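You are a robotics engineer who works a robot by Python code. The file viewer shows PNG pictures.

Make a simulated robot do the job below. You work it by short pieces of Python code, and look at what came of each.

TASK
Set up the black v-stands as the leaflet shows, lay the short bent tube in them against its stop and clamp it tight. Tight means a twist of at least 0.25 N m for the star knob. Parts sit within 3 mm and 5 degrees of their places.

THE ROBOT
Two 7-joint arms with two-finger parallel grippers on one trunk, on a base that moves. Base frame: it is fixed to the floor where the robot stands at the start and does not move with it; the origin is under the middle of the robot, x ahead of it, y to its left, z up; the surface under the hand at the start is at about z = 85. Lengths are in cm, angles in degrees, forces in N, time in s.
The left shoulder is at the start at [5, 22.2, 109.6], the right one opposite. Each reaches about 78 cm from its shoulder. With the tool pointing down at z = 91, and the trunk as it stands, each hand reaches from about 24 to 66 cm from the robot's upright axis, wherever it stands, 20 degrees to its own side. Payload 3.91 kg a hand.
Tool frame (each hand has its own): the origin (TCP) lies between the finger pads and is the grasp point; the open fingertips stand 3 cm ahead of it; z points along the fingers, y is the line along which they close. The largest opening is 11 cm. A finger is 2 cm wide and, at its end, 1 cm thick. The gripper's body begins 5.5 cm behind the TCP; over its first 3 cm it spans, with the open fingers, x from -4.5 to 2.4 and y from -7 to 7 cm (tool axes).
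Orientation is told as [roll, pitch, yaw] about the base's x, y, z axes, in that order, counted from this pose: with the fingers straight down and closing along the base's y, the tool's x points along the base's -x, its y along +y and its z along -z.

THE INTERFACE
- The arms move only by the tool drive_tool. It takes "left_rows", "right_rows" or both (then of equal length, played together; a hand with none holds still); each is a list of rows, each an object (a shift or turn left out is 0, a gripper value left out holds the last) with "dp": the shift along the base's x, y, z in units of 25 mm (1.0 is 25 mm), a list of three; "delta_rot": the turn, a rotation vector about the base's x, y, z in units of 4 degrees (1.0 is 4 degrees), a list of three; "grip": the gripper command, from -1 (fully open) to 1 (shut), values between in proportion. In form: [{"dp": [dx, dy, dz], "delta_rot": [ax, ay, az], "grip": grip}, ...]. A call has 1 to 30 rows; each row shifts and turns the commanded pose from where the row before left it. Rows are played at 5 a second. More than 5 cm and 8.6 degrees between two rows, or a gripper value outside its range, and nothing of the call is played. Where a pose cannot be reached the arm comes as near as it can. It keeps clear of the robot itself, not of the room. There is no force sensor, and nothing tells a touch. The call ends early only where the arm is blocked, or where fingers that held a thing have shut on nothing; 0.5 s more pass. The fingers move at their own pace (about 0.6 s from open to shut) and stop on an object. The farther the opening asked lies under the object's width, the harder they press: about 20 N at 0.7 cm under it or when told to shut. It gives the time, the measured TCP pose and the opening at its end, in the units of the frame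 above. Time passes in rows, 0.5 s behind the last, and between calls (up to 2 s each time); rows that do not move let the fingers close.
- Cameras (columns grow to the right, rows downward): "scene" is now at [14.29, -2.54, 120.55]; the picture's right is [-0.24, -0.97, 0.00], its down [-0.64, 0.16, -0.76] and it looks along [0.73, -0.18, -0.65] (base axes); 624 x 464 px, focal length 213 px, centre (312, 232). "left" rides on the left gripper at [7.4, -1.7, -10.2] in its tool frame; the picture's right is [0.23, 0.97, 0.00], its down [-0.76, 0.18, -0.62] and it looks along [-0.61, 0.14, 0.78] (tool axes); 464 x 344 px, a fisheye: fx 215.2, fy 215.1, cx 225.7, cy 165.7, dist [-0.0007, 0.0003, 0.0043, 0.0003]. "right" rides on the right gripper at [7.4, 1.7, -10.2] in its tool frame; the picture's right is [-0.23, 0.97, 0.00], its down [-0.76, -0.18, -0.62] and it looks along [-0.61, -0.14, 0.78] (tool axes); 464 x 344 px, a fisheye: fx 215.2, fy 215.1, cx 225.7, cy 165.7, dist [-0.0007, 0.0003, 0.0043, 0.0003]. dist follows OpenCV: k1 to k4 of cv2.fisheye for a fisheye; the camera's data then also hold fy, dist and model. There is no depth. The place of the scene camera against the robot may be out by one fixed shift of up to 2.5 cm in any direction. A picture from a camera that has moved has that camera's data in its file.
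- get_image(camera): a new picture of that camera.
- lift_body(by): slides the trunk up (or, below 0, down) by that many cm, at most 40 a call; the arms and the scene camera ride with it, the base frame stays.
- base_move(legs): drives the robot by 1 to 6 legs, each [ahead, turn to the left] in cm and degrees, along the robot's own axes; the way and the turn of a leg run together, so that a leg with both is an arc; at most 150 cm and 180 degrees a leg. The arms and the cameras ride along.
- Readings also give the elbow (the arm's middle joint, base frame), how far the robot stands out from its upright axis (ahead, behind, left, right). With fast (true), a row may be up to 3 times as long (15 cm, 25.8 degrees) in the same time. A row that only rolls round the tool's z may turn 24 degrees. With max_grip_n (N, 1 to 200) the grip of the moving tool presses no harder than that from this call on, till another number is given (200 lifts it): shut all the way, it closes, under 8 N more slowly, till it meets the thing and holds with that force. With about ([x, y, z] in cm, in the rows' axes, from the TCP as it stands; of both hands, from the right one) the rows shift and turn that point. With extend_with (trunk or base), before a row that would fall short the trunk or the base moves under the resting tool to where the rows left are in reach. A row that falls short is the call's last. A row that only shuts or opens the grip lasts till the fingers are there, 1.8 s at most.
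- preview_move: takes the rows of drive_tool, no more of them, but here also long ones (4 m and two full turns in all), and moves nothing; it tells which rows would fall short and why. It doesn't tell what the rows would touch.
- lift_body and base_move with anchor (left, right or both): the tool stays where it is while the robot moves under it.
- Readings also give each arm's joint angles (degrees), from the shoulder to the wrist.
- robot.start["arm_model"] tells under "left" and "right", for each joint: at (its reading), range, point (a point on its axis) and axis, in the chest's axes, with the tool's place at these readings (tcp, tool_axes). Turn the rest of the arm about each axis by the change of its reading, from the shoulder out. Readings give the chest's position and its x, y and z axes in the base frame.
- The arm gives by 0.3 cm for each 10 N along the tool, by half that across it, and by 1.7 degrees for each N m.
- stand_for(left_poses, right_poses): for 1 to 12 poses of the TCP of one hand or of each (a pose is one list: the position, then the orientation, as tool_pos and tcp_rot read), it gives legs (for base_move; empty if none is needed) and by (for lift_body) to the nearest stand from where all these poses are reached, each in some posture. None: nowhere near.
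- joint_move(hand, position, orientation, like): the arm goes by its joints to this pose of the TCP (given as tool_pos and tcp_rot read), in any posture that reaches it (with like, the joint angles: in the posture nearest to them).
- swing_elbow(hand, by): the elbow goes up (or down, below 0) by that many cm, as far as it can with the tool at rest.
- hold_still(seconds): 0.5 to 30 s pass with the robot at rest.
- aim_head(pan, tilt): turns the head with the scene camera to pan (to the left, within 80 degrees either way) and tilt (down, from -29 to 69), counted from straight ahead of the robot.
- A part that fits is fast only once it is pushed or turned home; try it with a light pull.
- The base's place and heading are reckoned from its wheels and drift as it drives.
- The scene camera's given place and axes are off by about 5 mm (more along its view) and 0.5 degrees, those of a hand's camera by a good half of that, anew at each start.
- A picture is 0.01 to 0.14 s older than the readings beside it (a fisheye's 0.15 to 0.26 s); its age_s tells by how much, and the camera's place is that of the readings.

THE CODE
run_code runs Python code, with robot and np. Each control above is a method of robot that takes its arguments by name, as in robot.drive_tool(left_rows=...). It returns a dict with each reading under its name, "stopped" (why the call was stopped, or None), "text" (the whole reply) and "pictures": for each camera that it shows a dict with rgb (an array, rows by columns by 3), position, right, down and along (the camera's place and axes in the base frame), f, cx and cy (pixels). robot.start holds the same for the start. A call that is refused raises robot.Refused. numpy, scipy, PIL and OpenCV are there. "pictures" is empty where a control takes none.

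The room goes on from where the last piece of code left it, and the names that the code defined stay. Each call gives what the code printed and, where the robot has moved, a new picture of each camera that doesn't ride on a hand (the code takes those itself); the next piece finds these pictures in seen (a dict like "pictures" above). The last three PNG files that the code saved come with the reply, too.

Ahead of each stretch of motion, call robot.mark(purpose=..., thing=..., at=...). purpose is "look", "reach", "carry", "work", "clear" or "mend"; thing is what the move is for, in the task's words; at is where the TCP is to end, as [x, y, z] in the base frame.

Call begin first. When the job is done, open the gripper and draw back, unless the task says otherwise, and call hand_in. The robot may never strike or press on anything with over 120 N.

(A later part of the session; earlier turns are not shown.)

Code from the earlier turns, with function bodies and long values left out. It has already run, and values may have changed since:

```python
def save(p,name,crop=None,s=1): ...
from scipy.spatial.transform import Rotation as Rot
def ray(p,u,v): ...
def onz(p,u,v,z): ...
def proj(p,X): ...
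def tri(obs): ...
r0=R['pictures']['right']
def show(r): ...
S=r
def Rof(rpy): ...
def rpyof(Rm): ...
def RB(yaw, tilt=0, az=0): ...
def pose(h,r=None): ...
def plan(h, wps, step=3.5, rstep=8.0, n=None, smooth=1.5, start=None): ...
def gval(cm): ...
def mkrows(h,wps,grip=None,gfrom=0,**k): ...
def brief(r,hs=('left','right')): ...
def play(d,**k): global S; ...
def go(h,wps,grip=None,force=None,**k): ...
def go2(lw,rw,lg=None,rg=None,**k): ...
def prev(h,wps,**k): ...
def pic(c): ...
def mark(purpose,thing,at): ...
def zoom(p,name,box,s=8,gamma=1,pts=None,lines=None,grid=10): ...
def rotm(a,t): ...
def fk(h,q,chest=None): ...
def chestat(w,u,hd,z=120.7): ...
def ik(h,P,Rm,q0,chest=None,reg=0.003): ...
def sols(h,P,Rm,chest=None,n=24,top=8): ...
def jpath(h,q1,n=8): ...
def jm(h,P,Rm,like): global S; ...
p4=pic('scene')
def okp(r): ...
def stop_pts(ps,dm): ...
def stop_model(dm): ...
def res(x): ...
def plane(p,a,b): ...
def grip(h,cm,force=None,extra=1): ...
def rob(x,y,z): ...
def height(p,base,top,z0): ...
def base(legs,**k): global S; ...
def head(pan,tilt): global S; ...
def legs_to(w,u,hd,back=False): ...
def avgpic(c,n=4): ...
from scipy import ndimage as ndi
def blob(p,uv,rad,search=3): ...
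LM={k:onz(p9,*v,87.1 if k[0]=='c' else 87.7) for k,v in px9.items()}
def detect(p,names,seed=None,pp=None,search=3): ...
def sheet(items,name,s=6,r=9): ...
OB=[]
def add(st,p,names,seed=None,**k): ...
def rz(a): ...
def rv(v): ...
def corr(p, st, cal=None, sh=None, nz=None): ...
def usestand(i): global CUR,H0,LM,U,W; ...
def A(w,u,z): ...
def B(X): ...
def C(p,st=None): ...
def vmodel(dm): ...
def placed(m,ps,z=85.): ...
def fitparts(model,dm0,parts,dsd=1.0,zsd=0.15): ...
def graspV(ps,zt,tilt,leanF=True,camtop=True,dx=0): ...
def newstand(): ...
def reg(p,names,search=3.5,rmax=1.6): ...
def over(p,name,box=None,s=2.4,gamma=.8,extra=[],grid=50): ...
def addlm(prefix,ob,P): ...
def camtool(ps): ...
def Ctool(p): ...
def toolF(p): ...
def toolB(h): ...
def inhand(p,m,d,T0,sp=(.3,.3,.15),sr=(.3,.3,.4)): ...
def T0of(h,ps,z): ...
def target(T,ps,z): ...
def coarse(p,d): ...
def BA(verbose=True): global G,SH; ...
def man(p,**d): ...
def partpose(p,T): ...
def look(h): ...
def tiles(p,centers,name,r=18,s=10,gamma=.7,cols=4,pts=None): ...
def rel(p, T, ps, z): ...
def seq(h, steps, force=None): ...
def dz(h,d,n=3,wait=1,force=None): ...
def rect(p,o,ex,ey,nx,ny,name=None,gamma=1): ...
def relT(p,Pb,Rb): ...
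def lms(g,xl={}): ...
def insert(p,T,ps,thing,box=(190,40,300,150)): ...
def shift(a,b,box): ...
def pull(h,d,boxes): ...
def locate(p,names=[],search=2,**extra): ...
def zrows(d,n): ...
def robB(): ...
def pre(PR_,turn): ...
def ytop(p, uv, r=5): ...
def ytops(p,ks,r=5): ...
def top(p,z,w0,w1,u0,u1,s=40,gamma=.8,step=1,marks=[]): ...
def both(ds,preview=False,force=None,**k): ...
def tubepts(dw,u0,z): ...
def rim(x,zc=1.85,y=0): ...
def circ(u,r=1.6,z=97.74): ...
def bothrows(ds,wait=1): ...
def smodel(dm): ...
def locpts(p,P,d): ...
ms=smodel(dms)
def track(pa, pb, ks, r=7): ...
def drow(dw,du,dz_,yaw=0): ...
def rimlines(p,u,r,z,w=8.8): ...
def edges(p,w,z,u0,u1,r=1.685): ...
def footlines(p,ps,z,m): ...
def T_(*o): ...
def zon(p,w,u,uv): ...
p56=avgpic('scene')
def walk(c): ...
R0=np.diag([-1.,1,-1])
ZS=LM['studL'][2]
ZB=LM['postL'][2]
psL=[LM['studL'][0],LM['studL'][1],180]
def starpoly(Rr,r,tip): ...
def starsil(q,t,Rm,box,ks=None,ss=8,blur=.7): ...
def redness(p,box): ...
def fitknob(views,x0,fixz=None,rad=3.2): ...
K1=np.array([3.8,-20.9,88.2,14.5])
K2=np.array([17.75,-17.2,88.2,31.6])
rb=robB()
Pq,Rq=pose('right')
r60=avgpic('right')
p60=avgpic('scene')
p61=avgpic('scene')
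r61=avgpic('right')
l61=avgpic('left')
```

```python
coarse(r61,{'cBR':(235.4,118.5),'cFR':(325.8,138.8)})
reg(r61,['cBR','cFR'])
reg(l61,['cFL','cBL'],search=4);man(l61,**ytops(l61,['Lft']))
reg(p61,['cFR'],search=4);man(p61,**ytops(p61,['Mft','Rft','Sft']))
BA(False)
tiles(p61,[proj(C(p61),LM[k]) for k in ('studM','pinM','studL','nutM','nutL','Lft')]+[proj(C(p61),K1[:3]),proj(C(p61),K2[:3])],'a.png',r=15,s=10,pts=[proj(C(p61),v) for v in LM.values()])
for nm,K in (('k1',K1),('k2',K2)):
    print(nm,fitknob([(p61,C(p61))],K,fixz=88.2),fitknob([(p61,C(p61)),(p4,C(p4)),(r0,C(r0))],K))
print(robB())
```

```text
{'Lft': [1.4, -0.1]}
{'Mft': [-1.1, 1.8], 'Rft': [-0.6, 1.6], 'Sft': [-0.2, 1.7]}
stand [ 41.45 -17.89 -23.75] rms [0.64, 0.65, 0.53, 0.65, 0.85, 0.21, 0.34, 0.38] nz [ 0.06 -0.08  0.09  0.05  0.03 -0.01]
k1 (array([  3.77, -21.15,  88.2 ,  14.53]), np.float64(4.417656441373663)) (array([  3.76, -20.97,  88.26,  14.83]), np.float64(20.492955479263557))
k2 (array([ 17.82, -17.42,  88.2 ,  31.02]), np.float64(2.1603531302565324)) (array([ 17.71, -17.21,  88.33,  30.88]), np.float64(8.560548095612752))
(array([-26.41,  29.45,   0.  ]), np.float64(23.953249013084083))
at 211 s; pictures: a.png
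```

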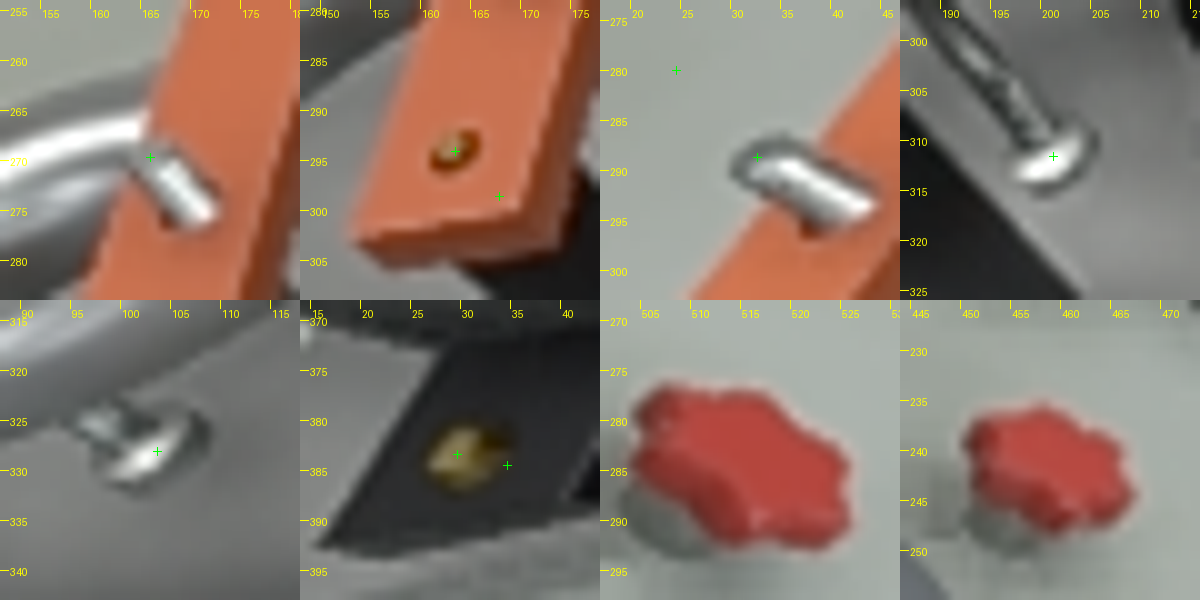

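```python
K1=np.array([3.77,-21.05,88.25,14.6]);K2=np.array([17.75,-17.3,88.25,31.0])
wps=[(A(14,-8,103),RB(190)),(A(3.9,-20.6,94.5),RB(254.6))]
r=prev('right',wps,step=3,smooth=.5)
if okp(r):
    mark('reach','first star knob',A(3.8,-21,89.8))
    go('right',wps,grip=6,step=3,smooth=.5)
    r62=avgpic('right');r62['st']=CUR
    p62=avgpic('scene');p62['st']=CUR;p62['nz']=p61['nz']
    zoom(r62,'a.png',(140,40,320,200),6,.8,grid=10,pts=[proj(C(r62),K1[:3])])
```

```text
20 every row is in reach
t 215.8 stopped: None
  right B [  3.67 -20.68  94.43] rot [-0.3, 0.0, -129.1] yawB -105.3 open 5.96 q [50.0, 133.0, -97.3, 109.6, -72.2, 47.6, -83.2] elbB [-17.24 -15.73 132.23]
at 216 s; pictures: scene, a.png
```

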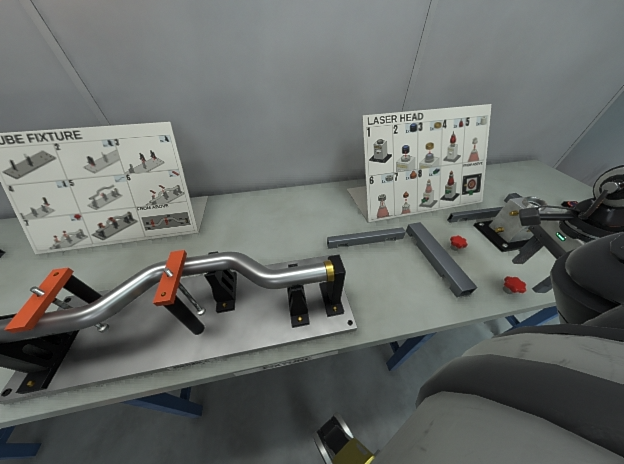

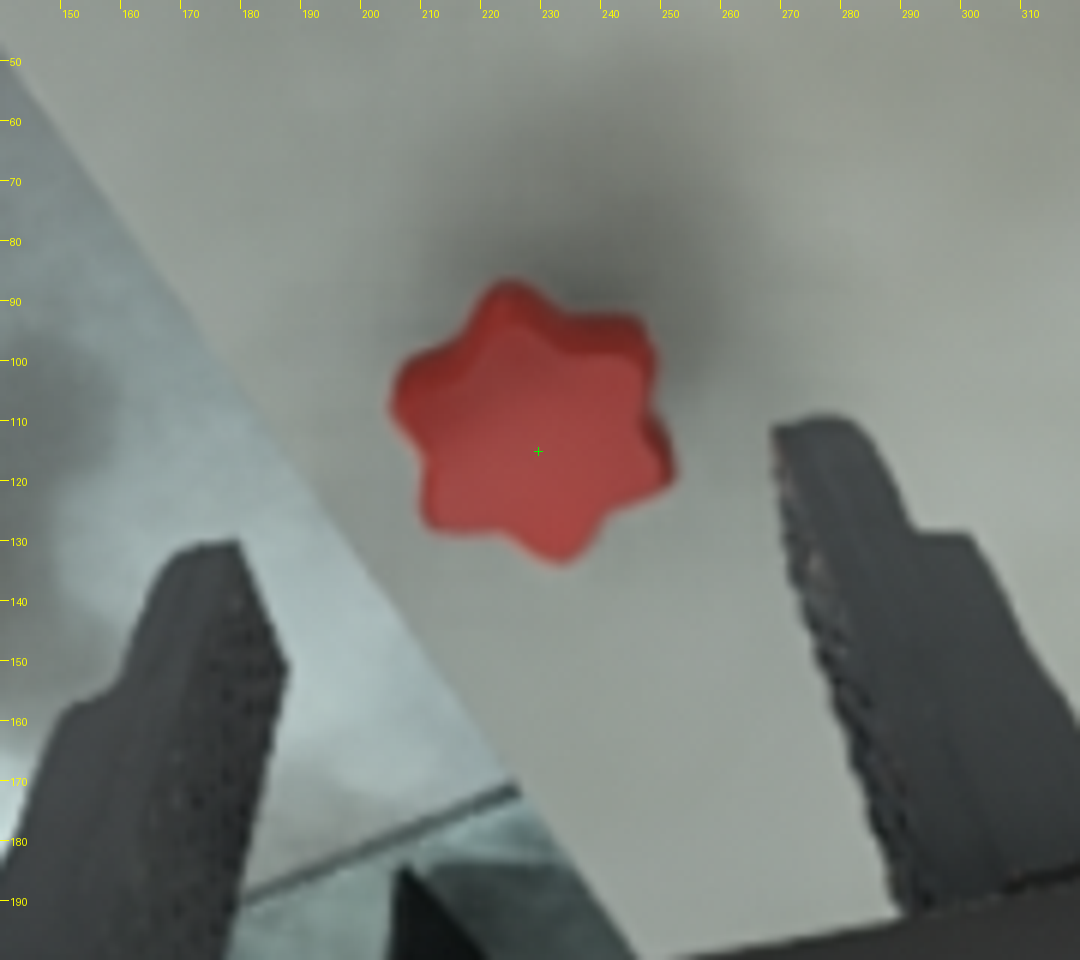

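```python
def starpoly(Rr,r,tip):
    a=np.radians(np.arange(0,360,7.5));rr=(Rr+r)/2+(Rr-r)/2*np.cos(6*a)+tip*(np.cos(12*a)-1)
    return np.c_[rr*np.cos(a),rr*np.sin(a)]
def gn(f,x,h=.03,n=15,tol=.003):
    x=np.array(x,float)
    for it in range(n):
        r0_=f(x);J=np.array([(f(x+e*h)-f(x-e*h))/(2*h) for e in np.eye(len(x))]).T;dx=-np.linalg.lstsq(J,r0_,rcond=None)[0];x+=np.clip(dx,-.4,.4)
        if abs(dx).max()<tol: break
    return x,(f(x)**2).sum()
def redness(p,box):
    x0,y0,x1,y1=box;a=p['rgb'][y0:y1,x0:x1].astype(float);rd=(a[...,0]-a[...,1])
    lo=np.percentile(rd,20);hi=np.maximum(ndi.maximum_filter(rd,7),40);return np.clip((rd-lo)/(hi*.95-lo),0,1)
box=(195,78,262,143);rd=redness(r62,box);q_=C(r62)
def f_(x): return (starsil(q_,np.array([x[0],x[1],88.25]),rz(x[2]*20),box,dict(R=x[3],r=x[4],th=x[5],tip=x[6]))-rd).ravel()
x,c=gn(f_,[K1[0],K1[1],K1[3]/20,2.1,1.6,1.4,0]);print(x,x[2]*20,c)
KS=dict(R=x[3],r=x[4],th=x[5],tip=x[6]);k1=np.array([x[0],x[1],88.25,x[2]*20])
print(fitknob([(p62,C(p62)),(r62,C(r62))],k1))
print(fitknob([(p62,C(p62)),(p4,C(p4))],k1))
def knoblines(q,t,Rm,hub=(.9,3.2)):
    sp=starpoly(KS['R'],KS['r'],KS['tip']);sp=np.vstack([sp,sp[:1]]);a=np.linspace(0,2*np.pi,25)
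    return [proj(q,np.array([t+Rm@[a_,b_,z] for a_,b_ in sp])) for z in (0,-KS['th'])]+[proj(q,np.array([t+Rm@[hub[0]*np.cos(b_),hub[0]*np.sin(b_),-hub[1]] for b_ in a]))]
zoom(r62,'a.png',box,12,.8,lines=knoblines(q_,k1[:3],rz(k1[3])))
zoom(p62,'b.png',(490,265,560,310),16,.8,lines=knoblines(C(p62),k1[:3],rz(k1[3])))
```

```text
[  3.8  -20.85   0.69   2.02   1.57   0.85   0.  ] 13.849734390326107 23.889463583993237
(array([  3.78, -20.89,  88.17,  13.76]), np.float64(58.463434871298595))
(array([  3.69, -21.01,  88.09,  14.5 ]), np.float64(9.419971915006293))
at 216 s; pictures: a.png, b.png
```

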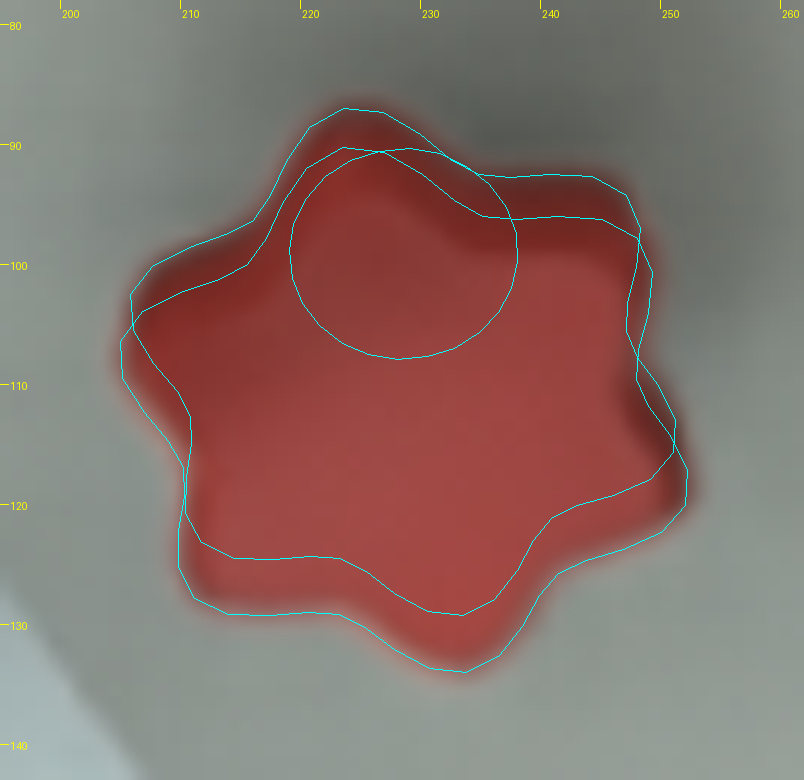

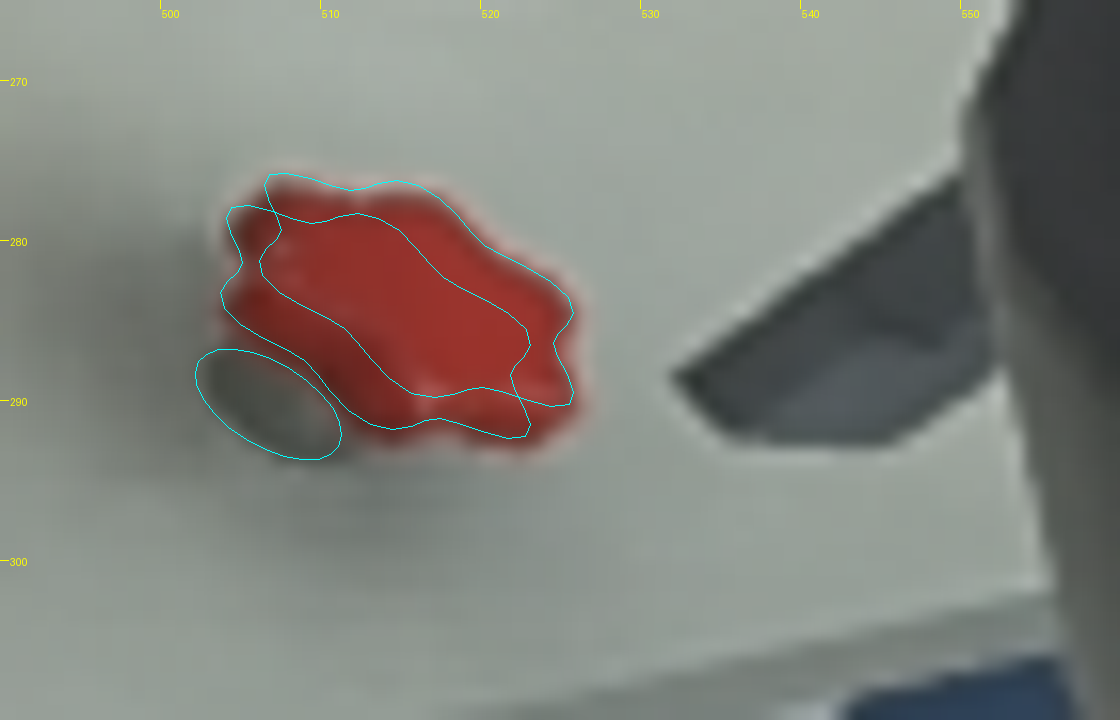

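```python
Pg=A(3.79,-20.88,89.5);Rg=RB(253.9)
go('right',[(Pg+[0,0,2.5],Rg),(Pg,Rg)],grip=5,step=1.5,smooth=.4)
r63=avgpic('right');r63['st']=CUR
k=fitknob([(r63,C(r63))],k1,fixz=88.2);print(k,toolF(r63)[0])
print(fitknob([(r63,C(r63)),(r62,C(r62))],k1))
zoom(r63,'a.png',(160,80,300,200),7,.8,lines=knoblines(C(r63),k[0][:3],rz(k[0][3])))
```

```text
t 217.2 stopped: None
  right B [  4.07 -20.98  89.48] rot [0.2, 0.2, -130.0] yawB -106.2 open 4.97 q [51.8, 126.2, -105.0, 105.9, -75.5, 40.4, -80.1] elbB [-14.67 -17.02 130.07]
(array([  3.78, -20.89,  88.2 ,  13.89]), np.float64(173.2878107547902)) [  3.88 -20.86  89.51]
(array([  3.79, -20.87,  88.23,  13.96]), np.float64(224.3745624747211))
at 217 s; pictures: scene, a.png
```

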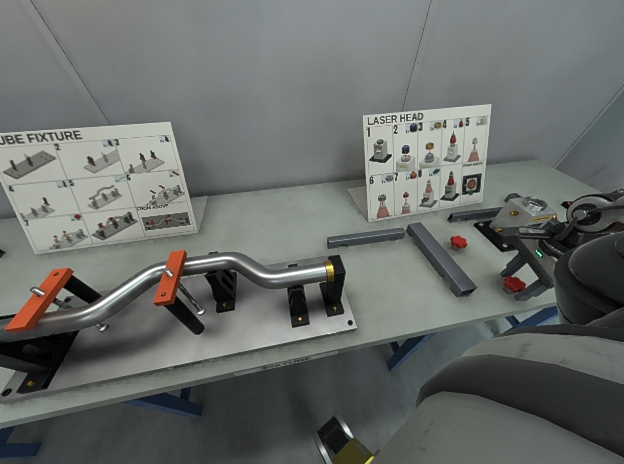

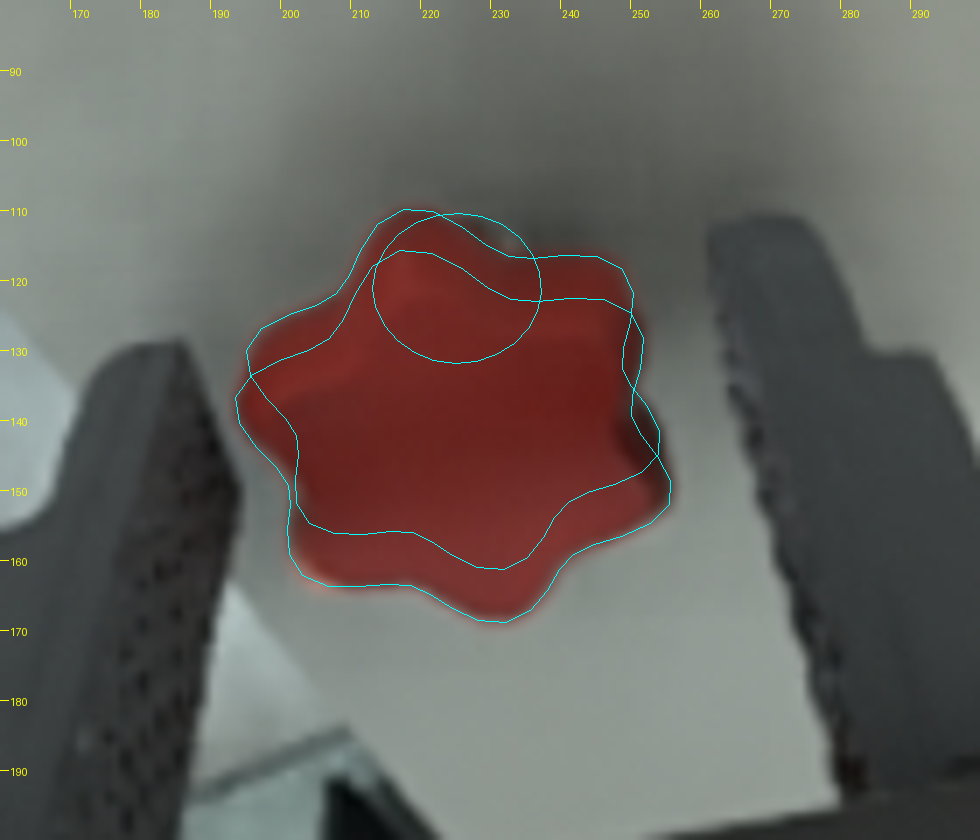

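```python
grip('right',0)
r64=avgpic('right');r64['st']=CUR
def knobin(p,z=1.3,x0=(0,0,0),name=None):
    q=Ctool(p);box=(185,98,265,180);rd=redness(p,box);Dm=np.diag([-1.,1,-1])
    x,c=gn(lambda x:(starsil(q,np.array([x[0],x[1],z]),Dm@rz(x[2]*20),box)-rd).ravel(),x0)
    T=(np.array([x[0],x[1],z]),Dm@rz(x[2]*20));print('knob in tool',x[:2],'ang',round(x[2]*20,1),'cost',round(c))
    if name: zoom(p,name,(160,80,300,200),7,.7,lines=knoblines(q,*T))
    return T
Tk=knobin(r64,name='a.png')
```

```text
t 218.0 stopped: None
  right B [  4.07 -20.98  89.47] rot [0.2, 0.2, -130.1] yawB -106.3 open 3.89 q [51.8, 126.2, -105.0, 105.9, -75.5, 40.3, -80.1] elbB [-14.67 -17.02 130.07]
knob in tool [-0.03 -0.05] ang 0.6 cost 75
at 218 s; pictures: scene, a.png
```

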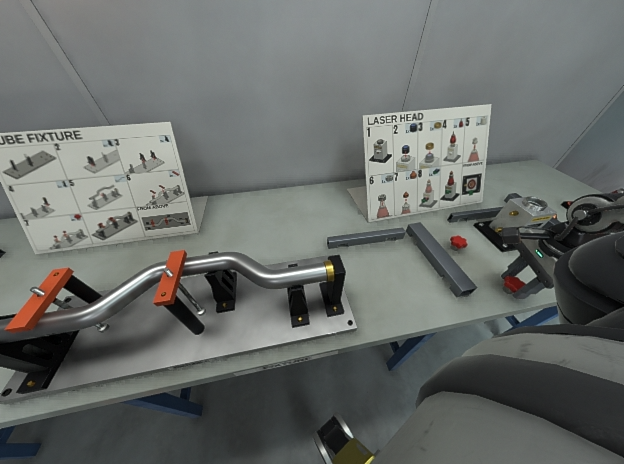

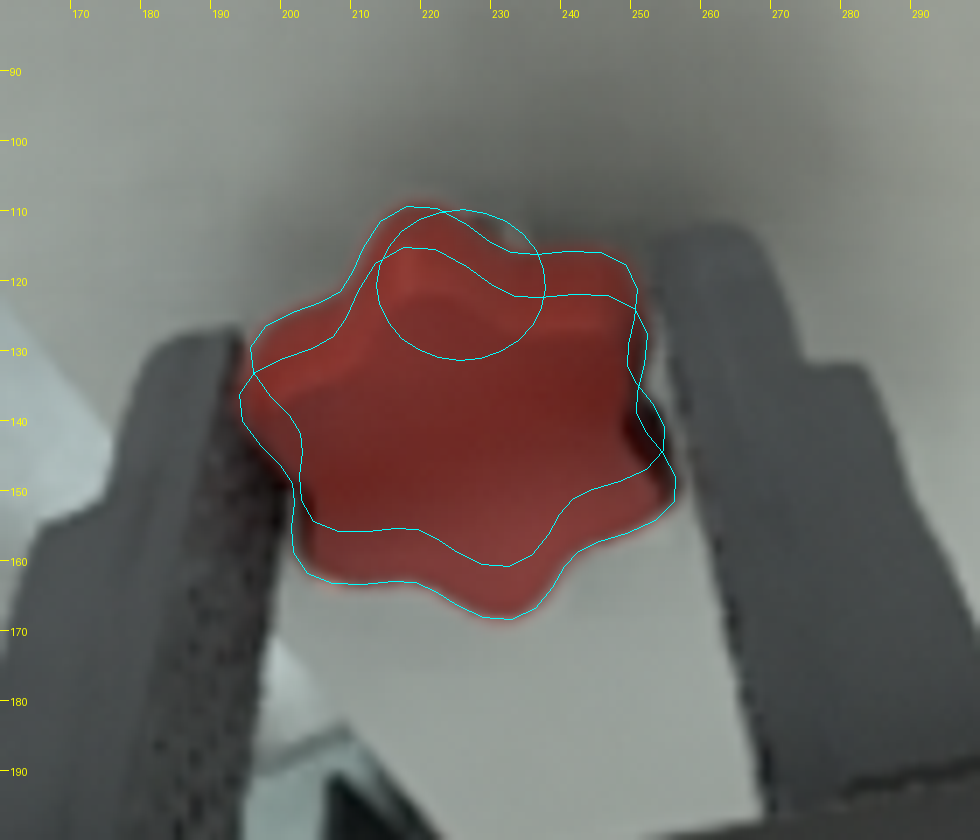

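```python
sM=LM['studM'].copy()
Pq,Rq=pose('right')
wps=[(Pq+[0,0,5],Rq),(A(12,-8,104),RB(290)),(A(19,14,109),RB(345)),(A(16,36,110),RB(35)),(A(sM[0],sM[1],110.3),RB(65))]
r=prev('right',wps,step=3.5,smooth=.5)
if okp(r):
    mark('carry','first star knob',A(sM[0],sM[1],106.4))
    go('right',wps,step=3.5,smooth=.5)
    head(-2,45)
    r65=avgpic('right');r65['st']=CUR
    p65=avgpic('scene');p65['st']=CUR
    over(r65,'a.png',(0,0,464,230),3)
    over(p65,'b.png',(150,130,560,400),3.2)
```

```text
26 every row is in reach
t 223.7 stopped: None
  right B [ 11.21  47.81 110.44] rot [0.0, -0.1, 41.2] yawB 65.0 open 3.89 q [96.3, 11.0, -81.2, 88.7, -84.1, 100.0, -142.5] elbB [ 15.68  19.97 124.  ]
at 225 s; pictures: scene, a.png, b.png
```

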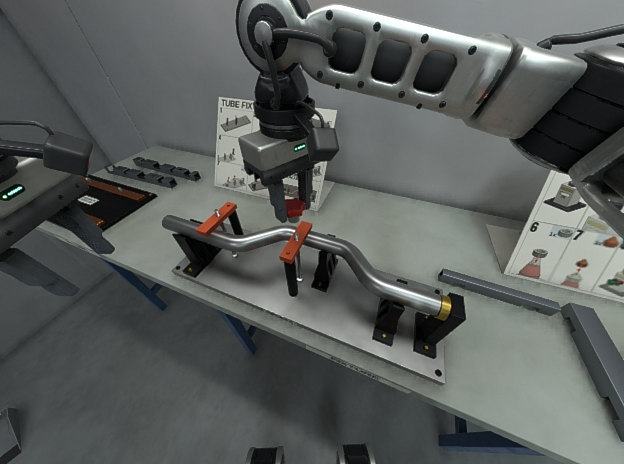

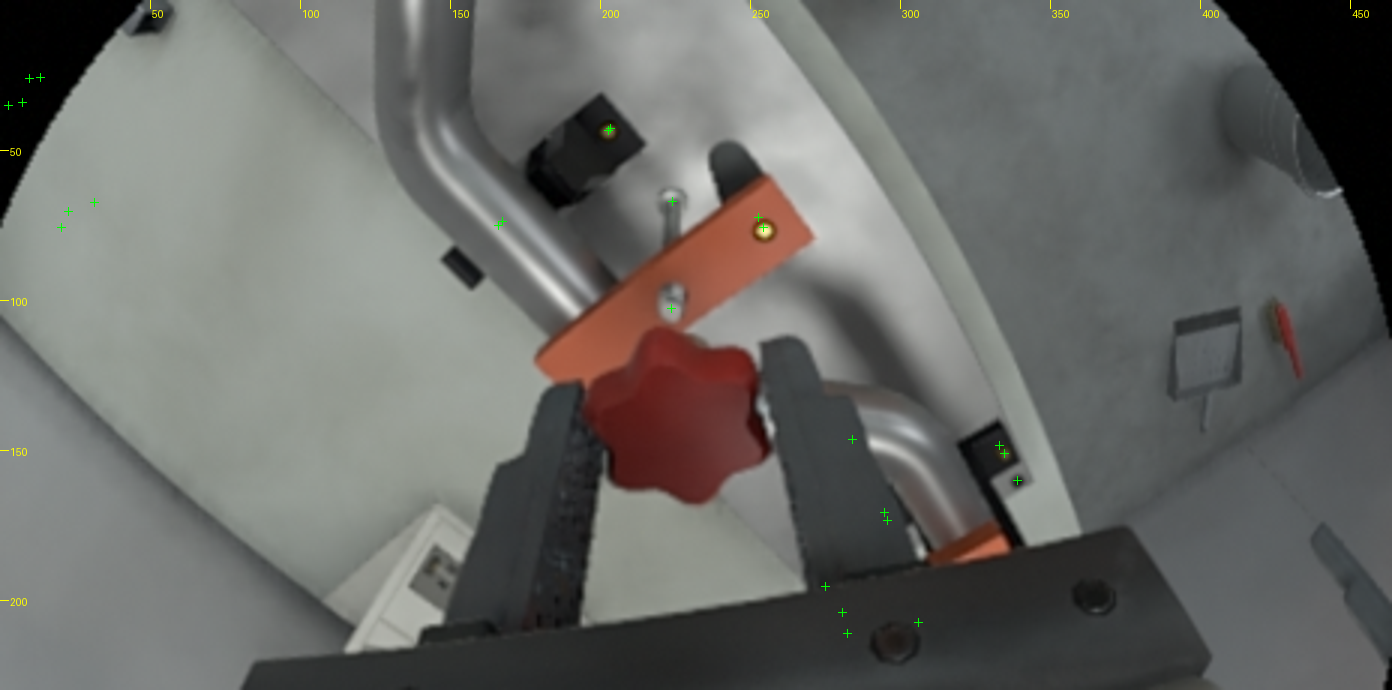

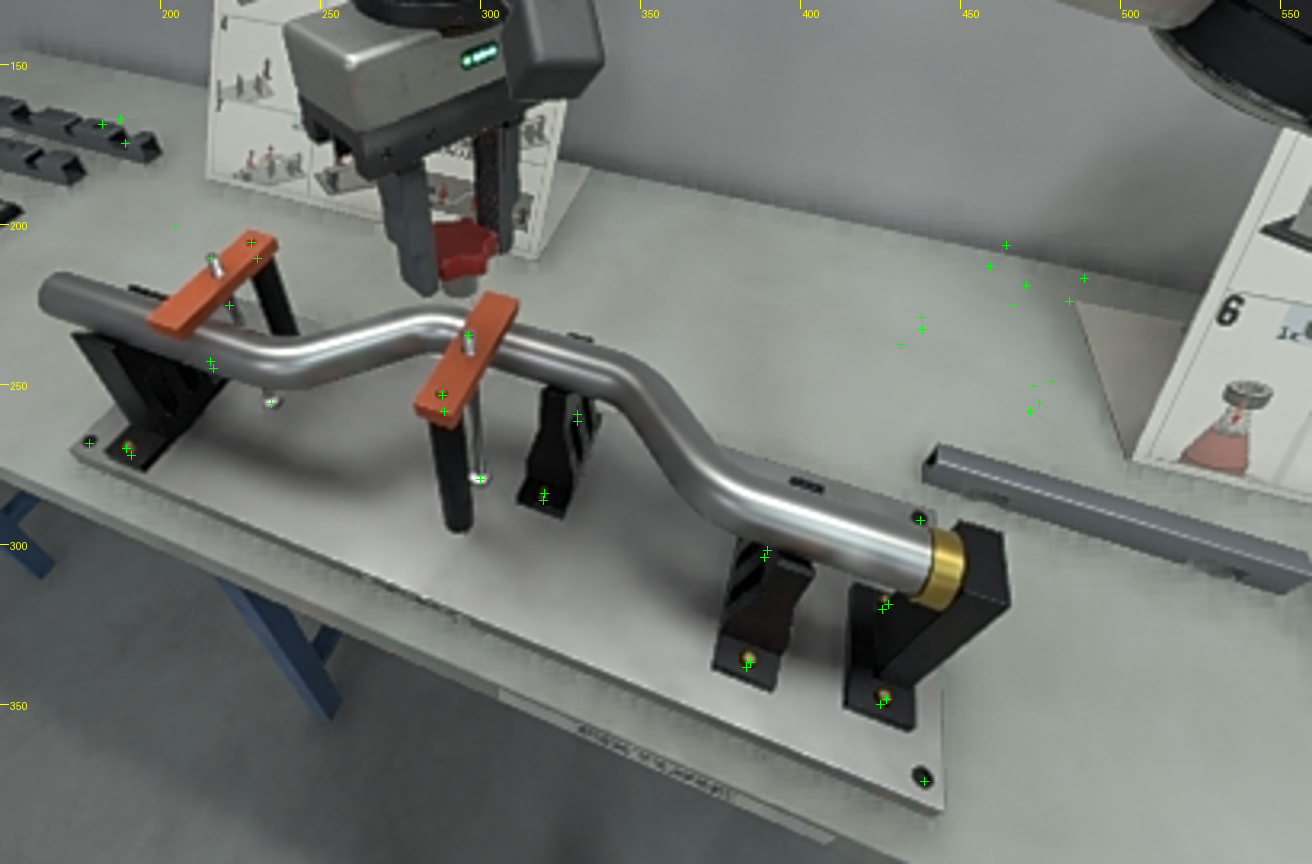

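```python
Tk=knobin(r65)
reg(p65,['cFR','cBR','cFL'],search=2.5);man(p65,**ytops(p65,['Mft','Rft','Sft','Lft']))
zoom(r65,'a.png',(190,30,270,125),11,.9,grid=5)
zoom(p65,'b.png',(265,190,325,262),14,.8,grid=5)
```

```text
knob in tool [ 0.06 -0.05] ang -1.1 cost 771
scene {'cFR': [-0.4, -1.2], 'cBR': [-0.2, -0.7], 'cFL': [0.2, -0.7]}
{'Mft': [-0.4, 0.9], 'Rft': [-0.2, -1.3], 'Sft': [-0.3, -1.2], 'Lft': [0.4, -0.8]}
at 225 s; pictures: a.png, b.png
```

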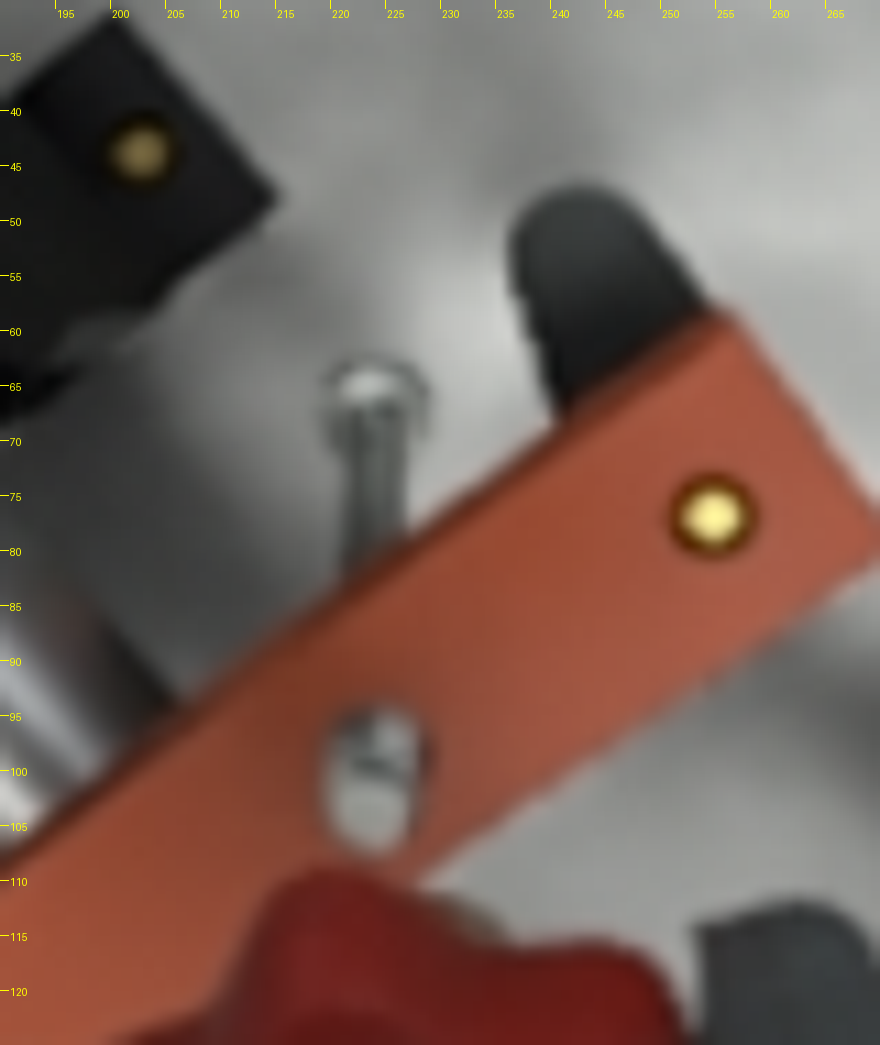

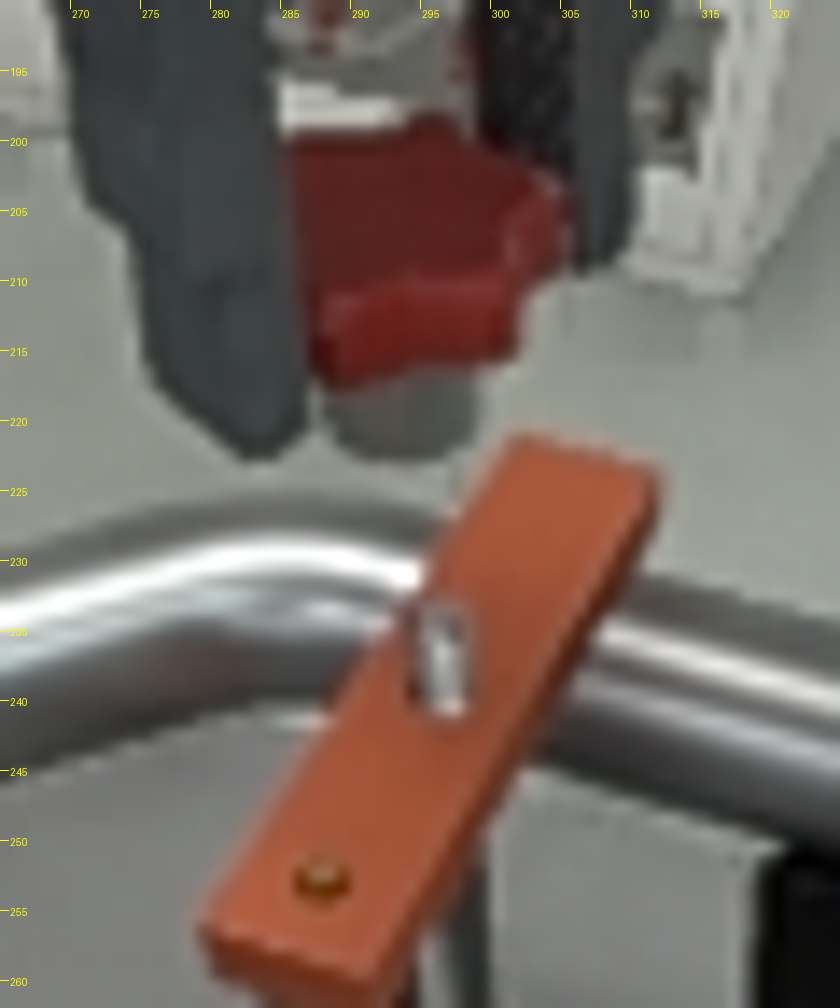

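```python
Tk=knobin(r64)
for o in OB:
    if o[1] is p65: o[2].pop('Mft',None)
man(p65,studM=(296.2,234.1),pinM=(288.1,252.3))
man(r65,Mft=(202.8,43.8),pinM=(254.8,76.9),studM=(223.8,103.7),nutM=(223.9,67.4));man(r65,**ytops(r65,['Lft']),cFL=blob(r65,proj(C(r65),LM['cFL']),2,1.5))
BA(False)
for p_,dd in [(o[1],o[2]) for o in OB[-2:]]: print({k:(v-proj(C(p_),LM[k])).round(1).tolist() for k,v in dd.items()})
Pf,Rf=toolF(r65);hb=Pf+Rf@(Tk[0]+[0,0,3.15]);print('tool',Pf,Rot.from_matrix(Rf@R0).as_euler('xyz',degrees=True),'hub',hb,'stud',LM['studM'],toolB('right')[0])
zoom(p65,'b.png',(265,190,325,262),14,.8,grid=5,lines=knoblines(C(p65),Pf+Rf@Tk[0],Rf@Tk[1],hub=(.88,3.15)),pts=[proj(C(p65),LM['studM']+[0,0,z]) for z in (0,1,2,3,hb[2]-ZS)])
zoom(r65,'a.png',(160,80,300,200),7,.7,lines=knoblines(Ctool(r65),*Tk,hub=(.88,3.15)))
```

```text
knob in tool [-0.03 -0.05] ang 0.6 cost 75
{'Lft': [0.3, 0.4]}
stand [ 41.49 -17.88 -23.76] rms [0.53, 0.67, 0.85, 0.18, 0.38, 0.4, 0.34, 0.37] nz [-0.01 -0.03  0.03  0.01 -0.02  0.  ]
{'cFR': [0.0, -0.0], 'cBR': [0.0, 0.1], 'cFL': [-0.0, 0.1], 'Rft': [0.0, -0.2], 'Sft': [-0.0, -0.1], 'Lft': [0.2, -0.0], 'studM': [-0.1, 0.0], 'pinM': [-0.1, -0.4]}
{'Mft': [-0.1, 0.0], 'pinM': [0.2, 0.2], 'studM': [0.0, 0.0], 'nutM': [-0.4, -0.3], 'Lft': [0.2, 0.0], 'cFL': [0.1, 0.1]}
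tool [ 10.93  47.85 110.35] [ 0.07 -0.15 64.82] hub [ 10.99  47.87 105.9 ] stud [ 11.19  47.84 102.14] [ 11.18  47.78 110.39]
at 225 s; pictures: b.png, a.png
```

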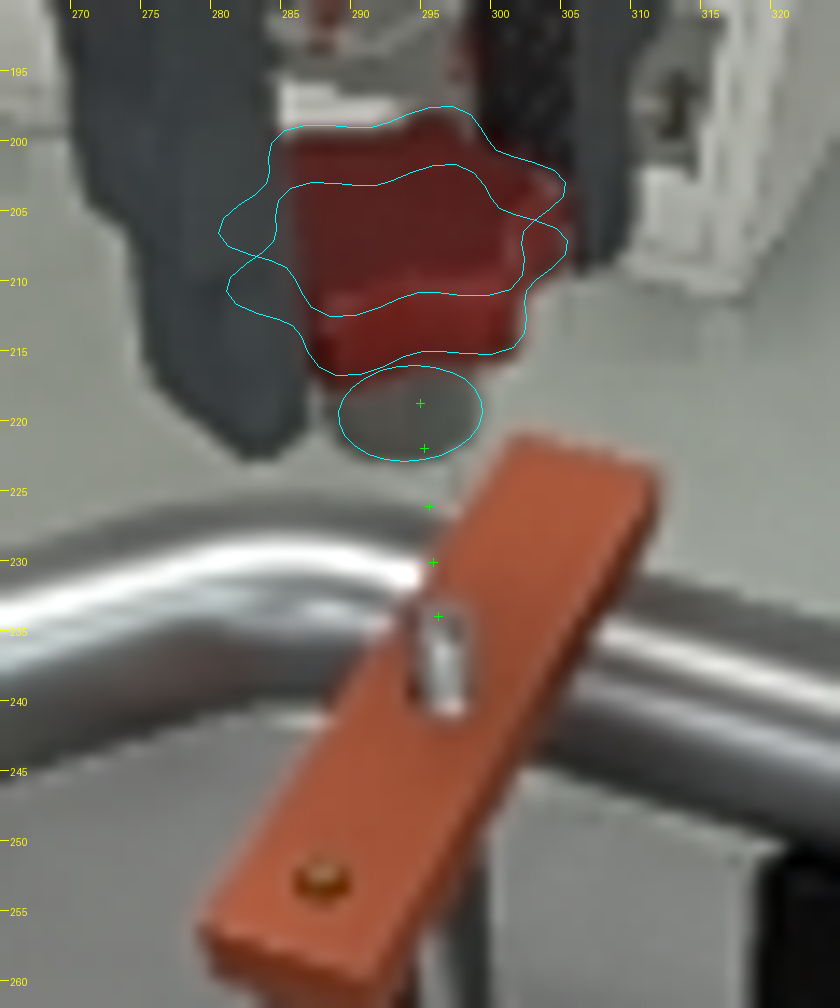

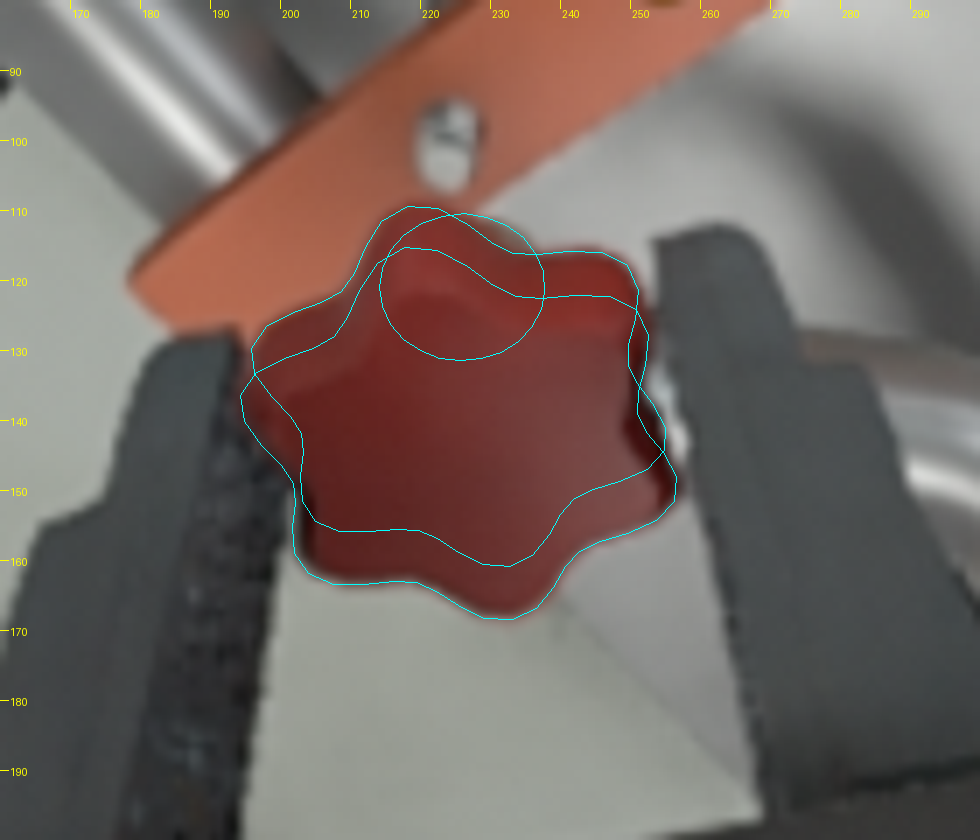

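```python
play({'right':[drow(.21/4,-.07/4,-3.36/4,22/4)]*4})
def look(n):
    r_=avgpic('right');r_['st']=CUR
    p_=avgpic('scene');p_['st']=CUR;p_['nz']=PREF['nz']
    globals()['r%d'%n]=r_;globals()['p%d'%n]=p_;return r_,p_
PREF=p65
look(66)
locate(r66,[],**ytops(r66,['Mft','pinM']))
over(r66,'a.png',(100,0,400,210),4)
Pf,Rf=toolF(r66);hb=Pf+Rf@(Tk[0]+[0,0,3.15]);print('tool',Pf,Rot.from_matrix(Rf@R0).as_euler('xyz',degrees=True),'hub',hb,'stud',LM['studM'])
zoom(p66,'b.png',(265,200,325,262),14,.8,grid=5,lines=knoblines(C(p66),Pf+Rf@Tk[0],Rf@Tk[1],hub=(.88,3.15))[2:],pts=[proj(C(p66),LM['studM']+[0,0,z]) for z in (-1.6,hb[2]-ZS)])
```

```text
t 226.3 stopped: None
  right B [ 11.19  47.73 107.03] rot [0.0, -0.1, 63.4] yawB 87.2 open 3.89 q [92.5, 11.8, -83.0, 90.3, -87.5, 97.3, -164.6] elbB [ 15.61  19.52 122.15]
{'Mft': [0.8, 0.5], 'pinM': [0.8, 0.7]}
nz [-0.05 -0.03 -0.02  0.04 -0.05 -0.03] {'Mft': [0.1, 0.1], 'pinM': [-0.0, 0.0]}
tool [ 11.11  47.72 106.93] [ 0.04 -0.1  87.21] hub [ 11.15  47.76 102.48] stud [ 11.19  47.84 102.14]
at 226 s; pictures: scene, a.png, b.png
```

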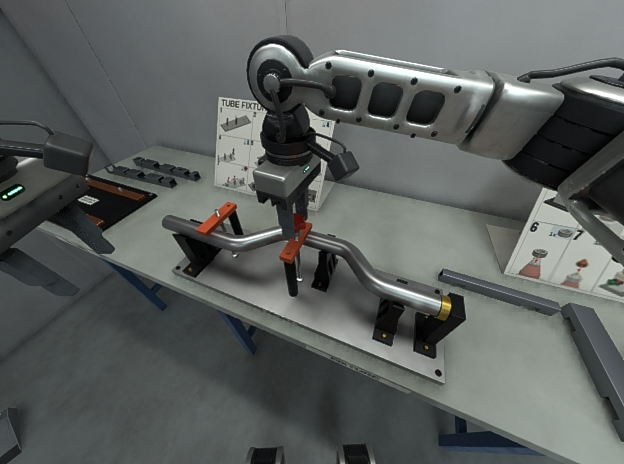

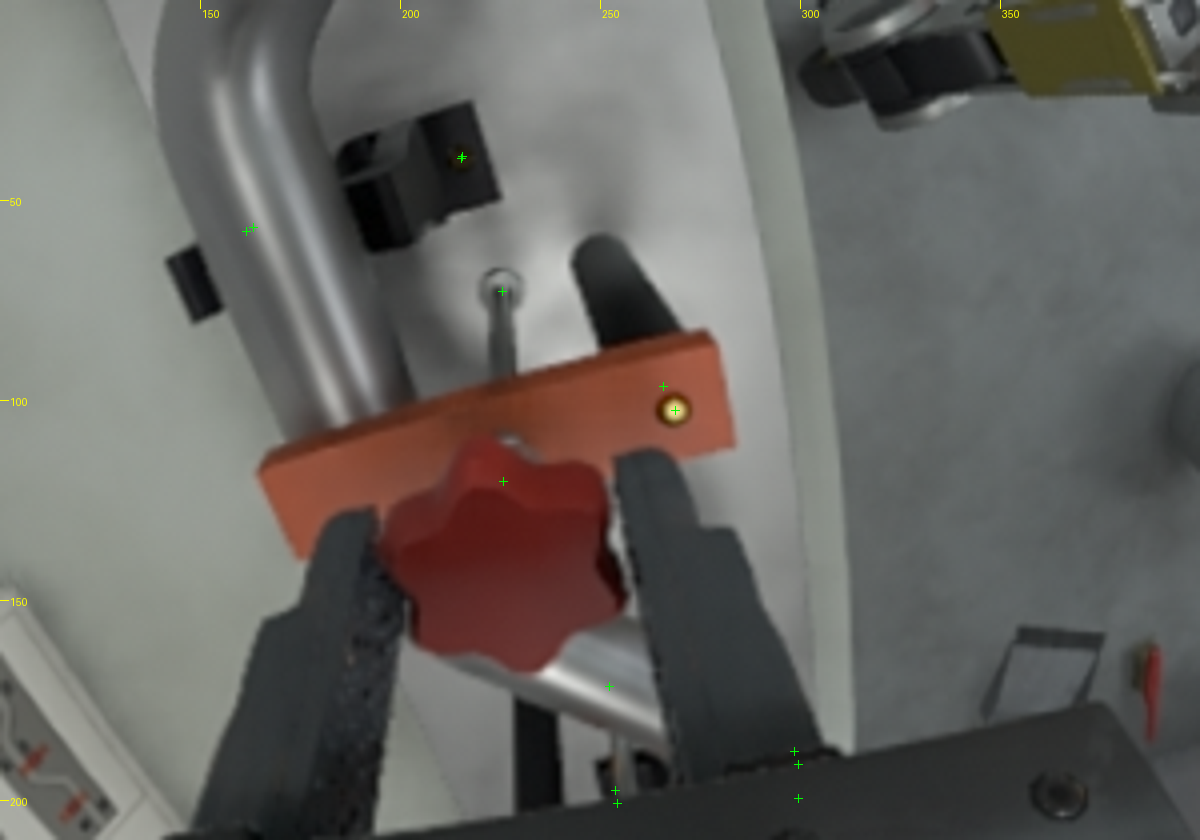

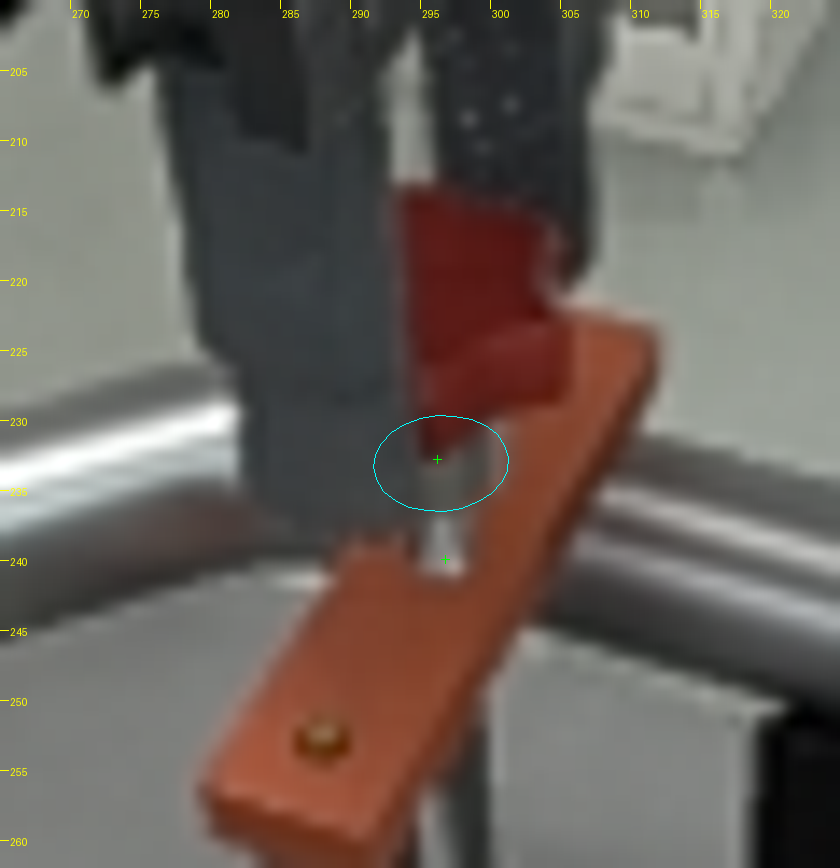

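```python
def fkB(r=None):
    r=r or S;o=fk('right',np.array(r['right_joint angles']));return B(o[0])
def status(r_):
    Pf,Rf=toolF(r_);print('camtool',Pf,Rot.from_matrix(Rf@R0).as_euler('xyz',degrees=True),'fk',fkB(),'cmd',CM)
CM=np.array([11.11,47.72,106.93,87.2])
def mv(rows,**k):
    global CM
    out=[]
    for r_ in rows:
        d_=drow(*r_[:4]);CM=CM+np.array(r_[:4])
        if len(r_)>4: d_['grip']=gval(r_[4])
        out.append(d_)
    return play({'right':out},**k)
r66b=dict(r66);r66b.pop('nz');status(r66b)
mark('work','first star knob',A(sM[0],sM[1],105))
mv([(.05,.06,-.2,0),(0,0,-.2,0),(0,0,-.2,0),(0,0,-.15,0)])
look(67);status(r67)
print(shift(r66,r67,(205,150,250,172)))
zoom(p67,'b.png',(265,200,325,262),14,.8,grid=5)
zoom(r67,'a.png',(160,80,300,200),7,.7,lines=knoblines(Ctool(r67),*Tk,hub=(.88,3.15)))
```

```text
camtool [ 11.06  47.78 106.93] [ 0.09 -0.15 87.21] fk [ 11.21  47.79 106.89] cmd [ 11.11  47.72 106.93  87.2 ]
t 227.3 stopped: None
  right B [ 11.34  47.76 106.22] rot [0.2, 0.1, 63.3] yawB 87.1 open 3.89 q [91.8, 11.8, -83.6, 90.2, -88.0, 96.8, -164.8] elbB [ 15.32  19.38 121.75]
camtool [ 11.17  47.7  106.12] [ 0.25  0.16 87.11] fk [ 11.25  47.76 106.13] cmd [ 11.16  47.78 106.18  87.2 ]
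[-12.26  11.46]
at 227 s; pictures: scene, b.png, a.png
```

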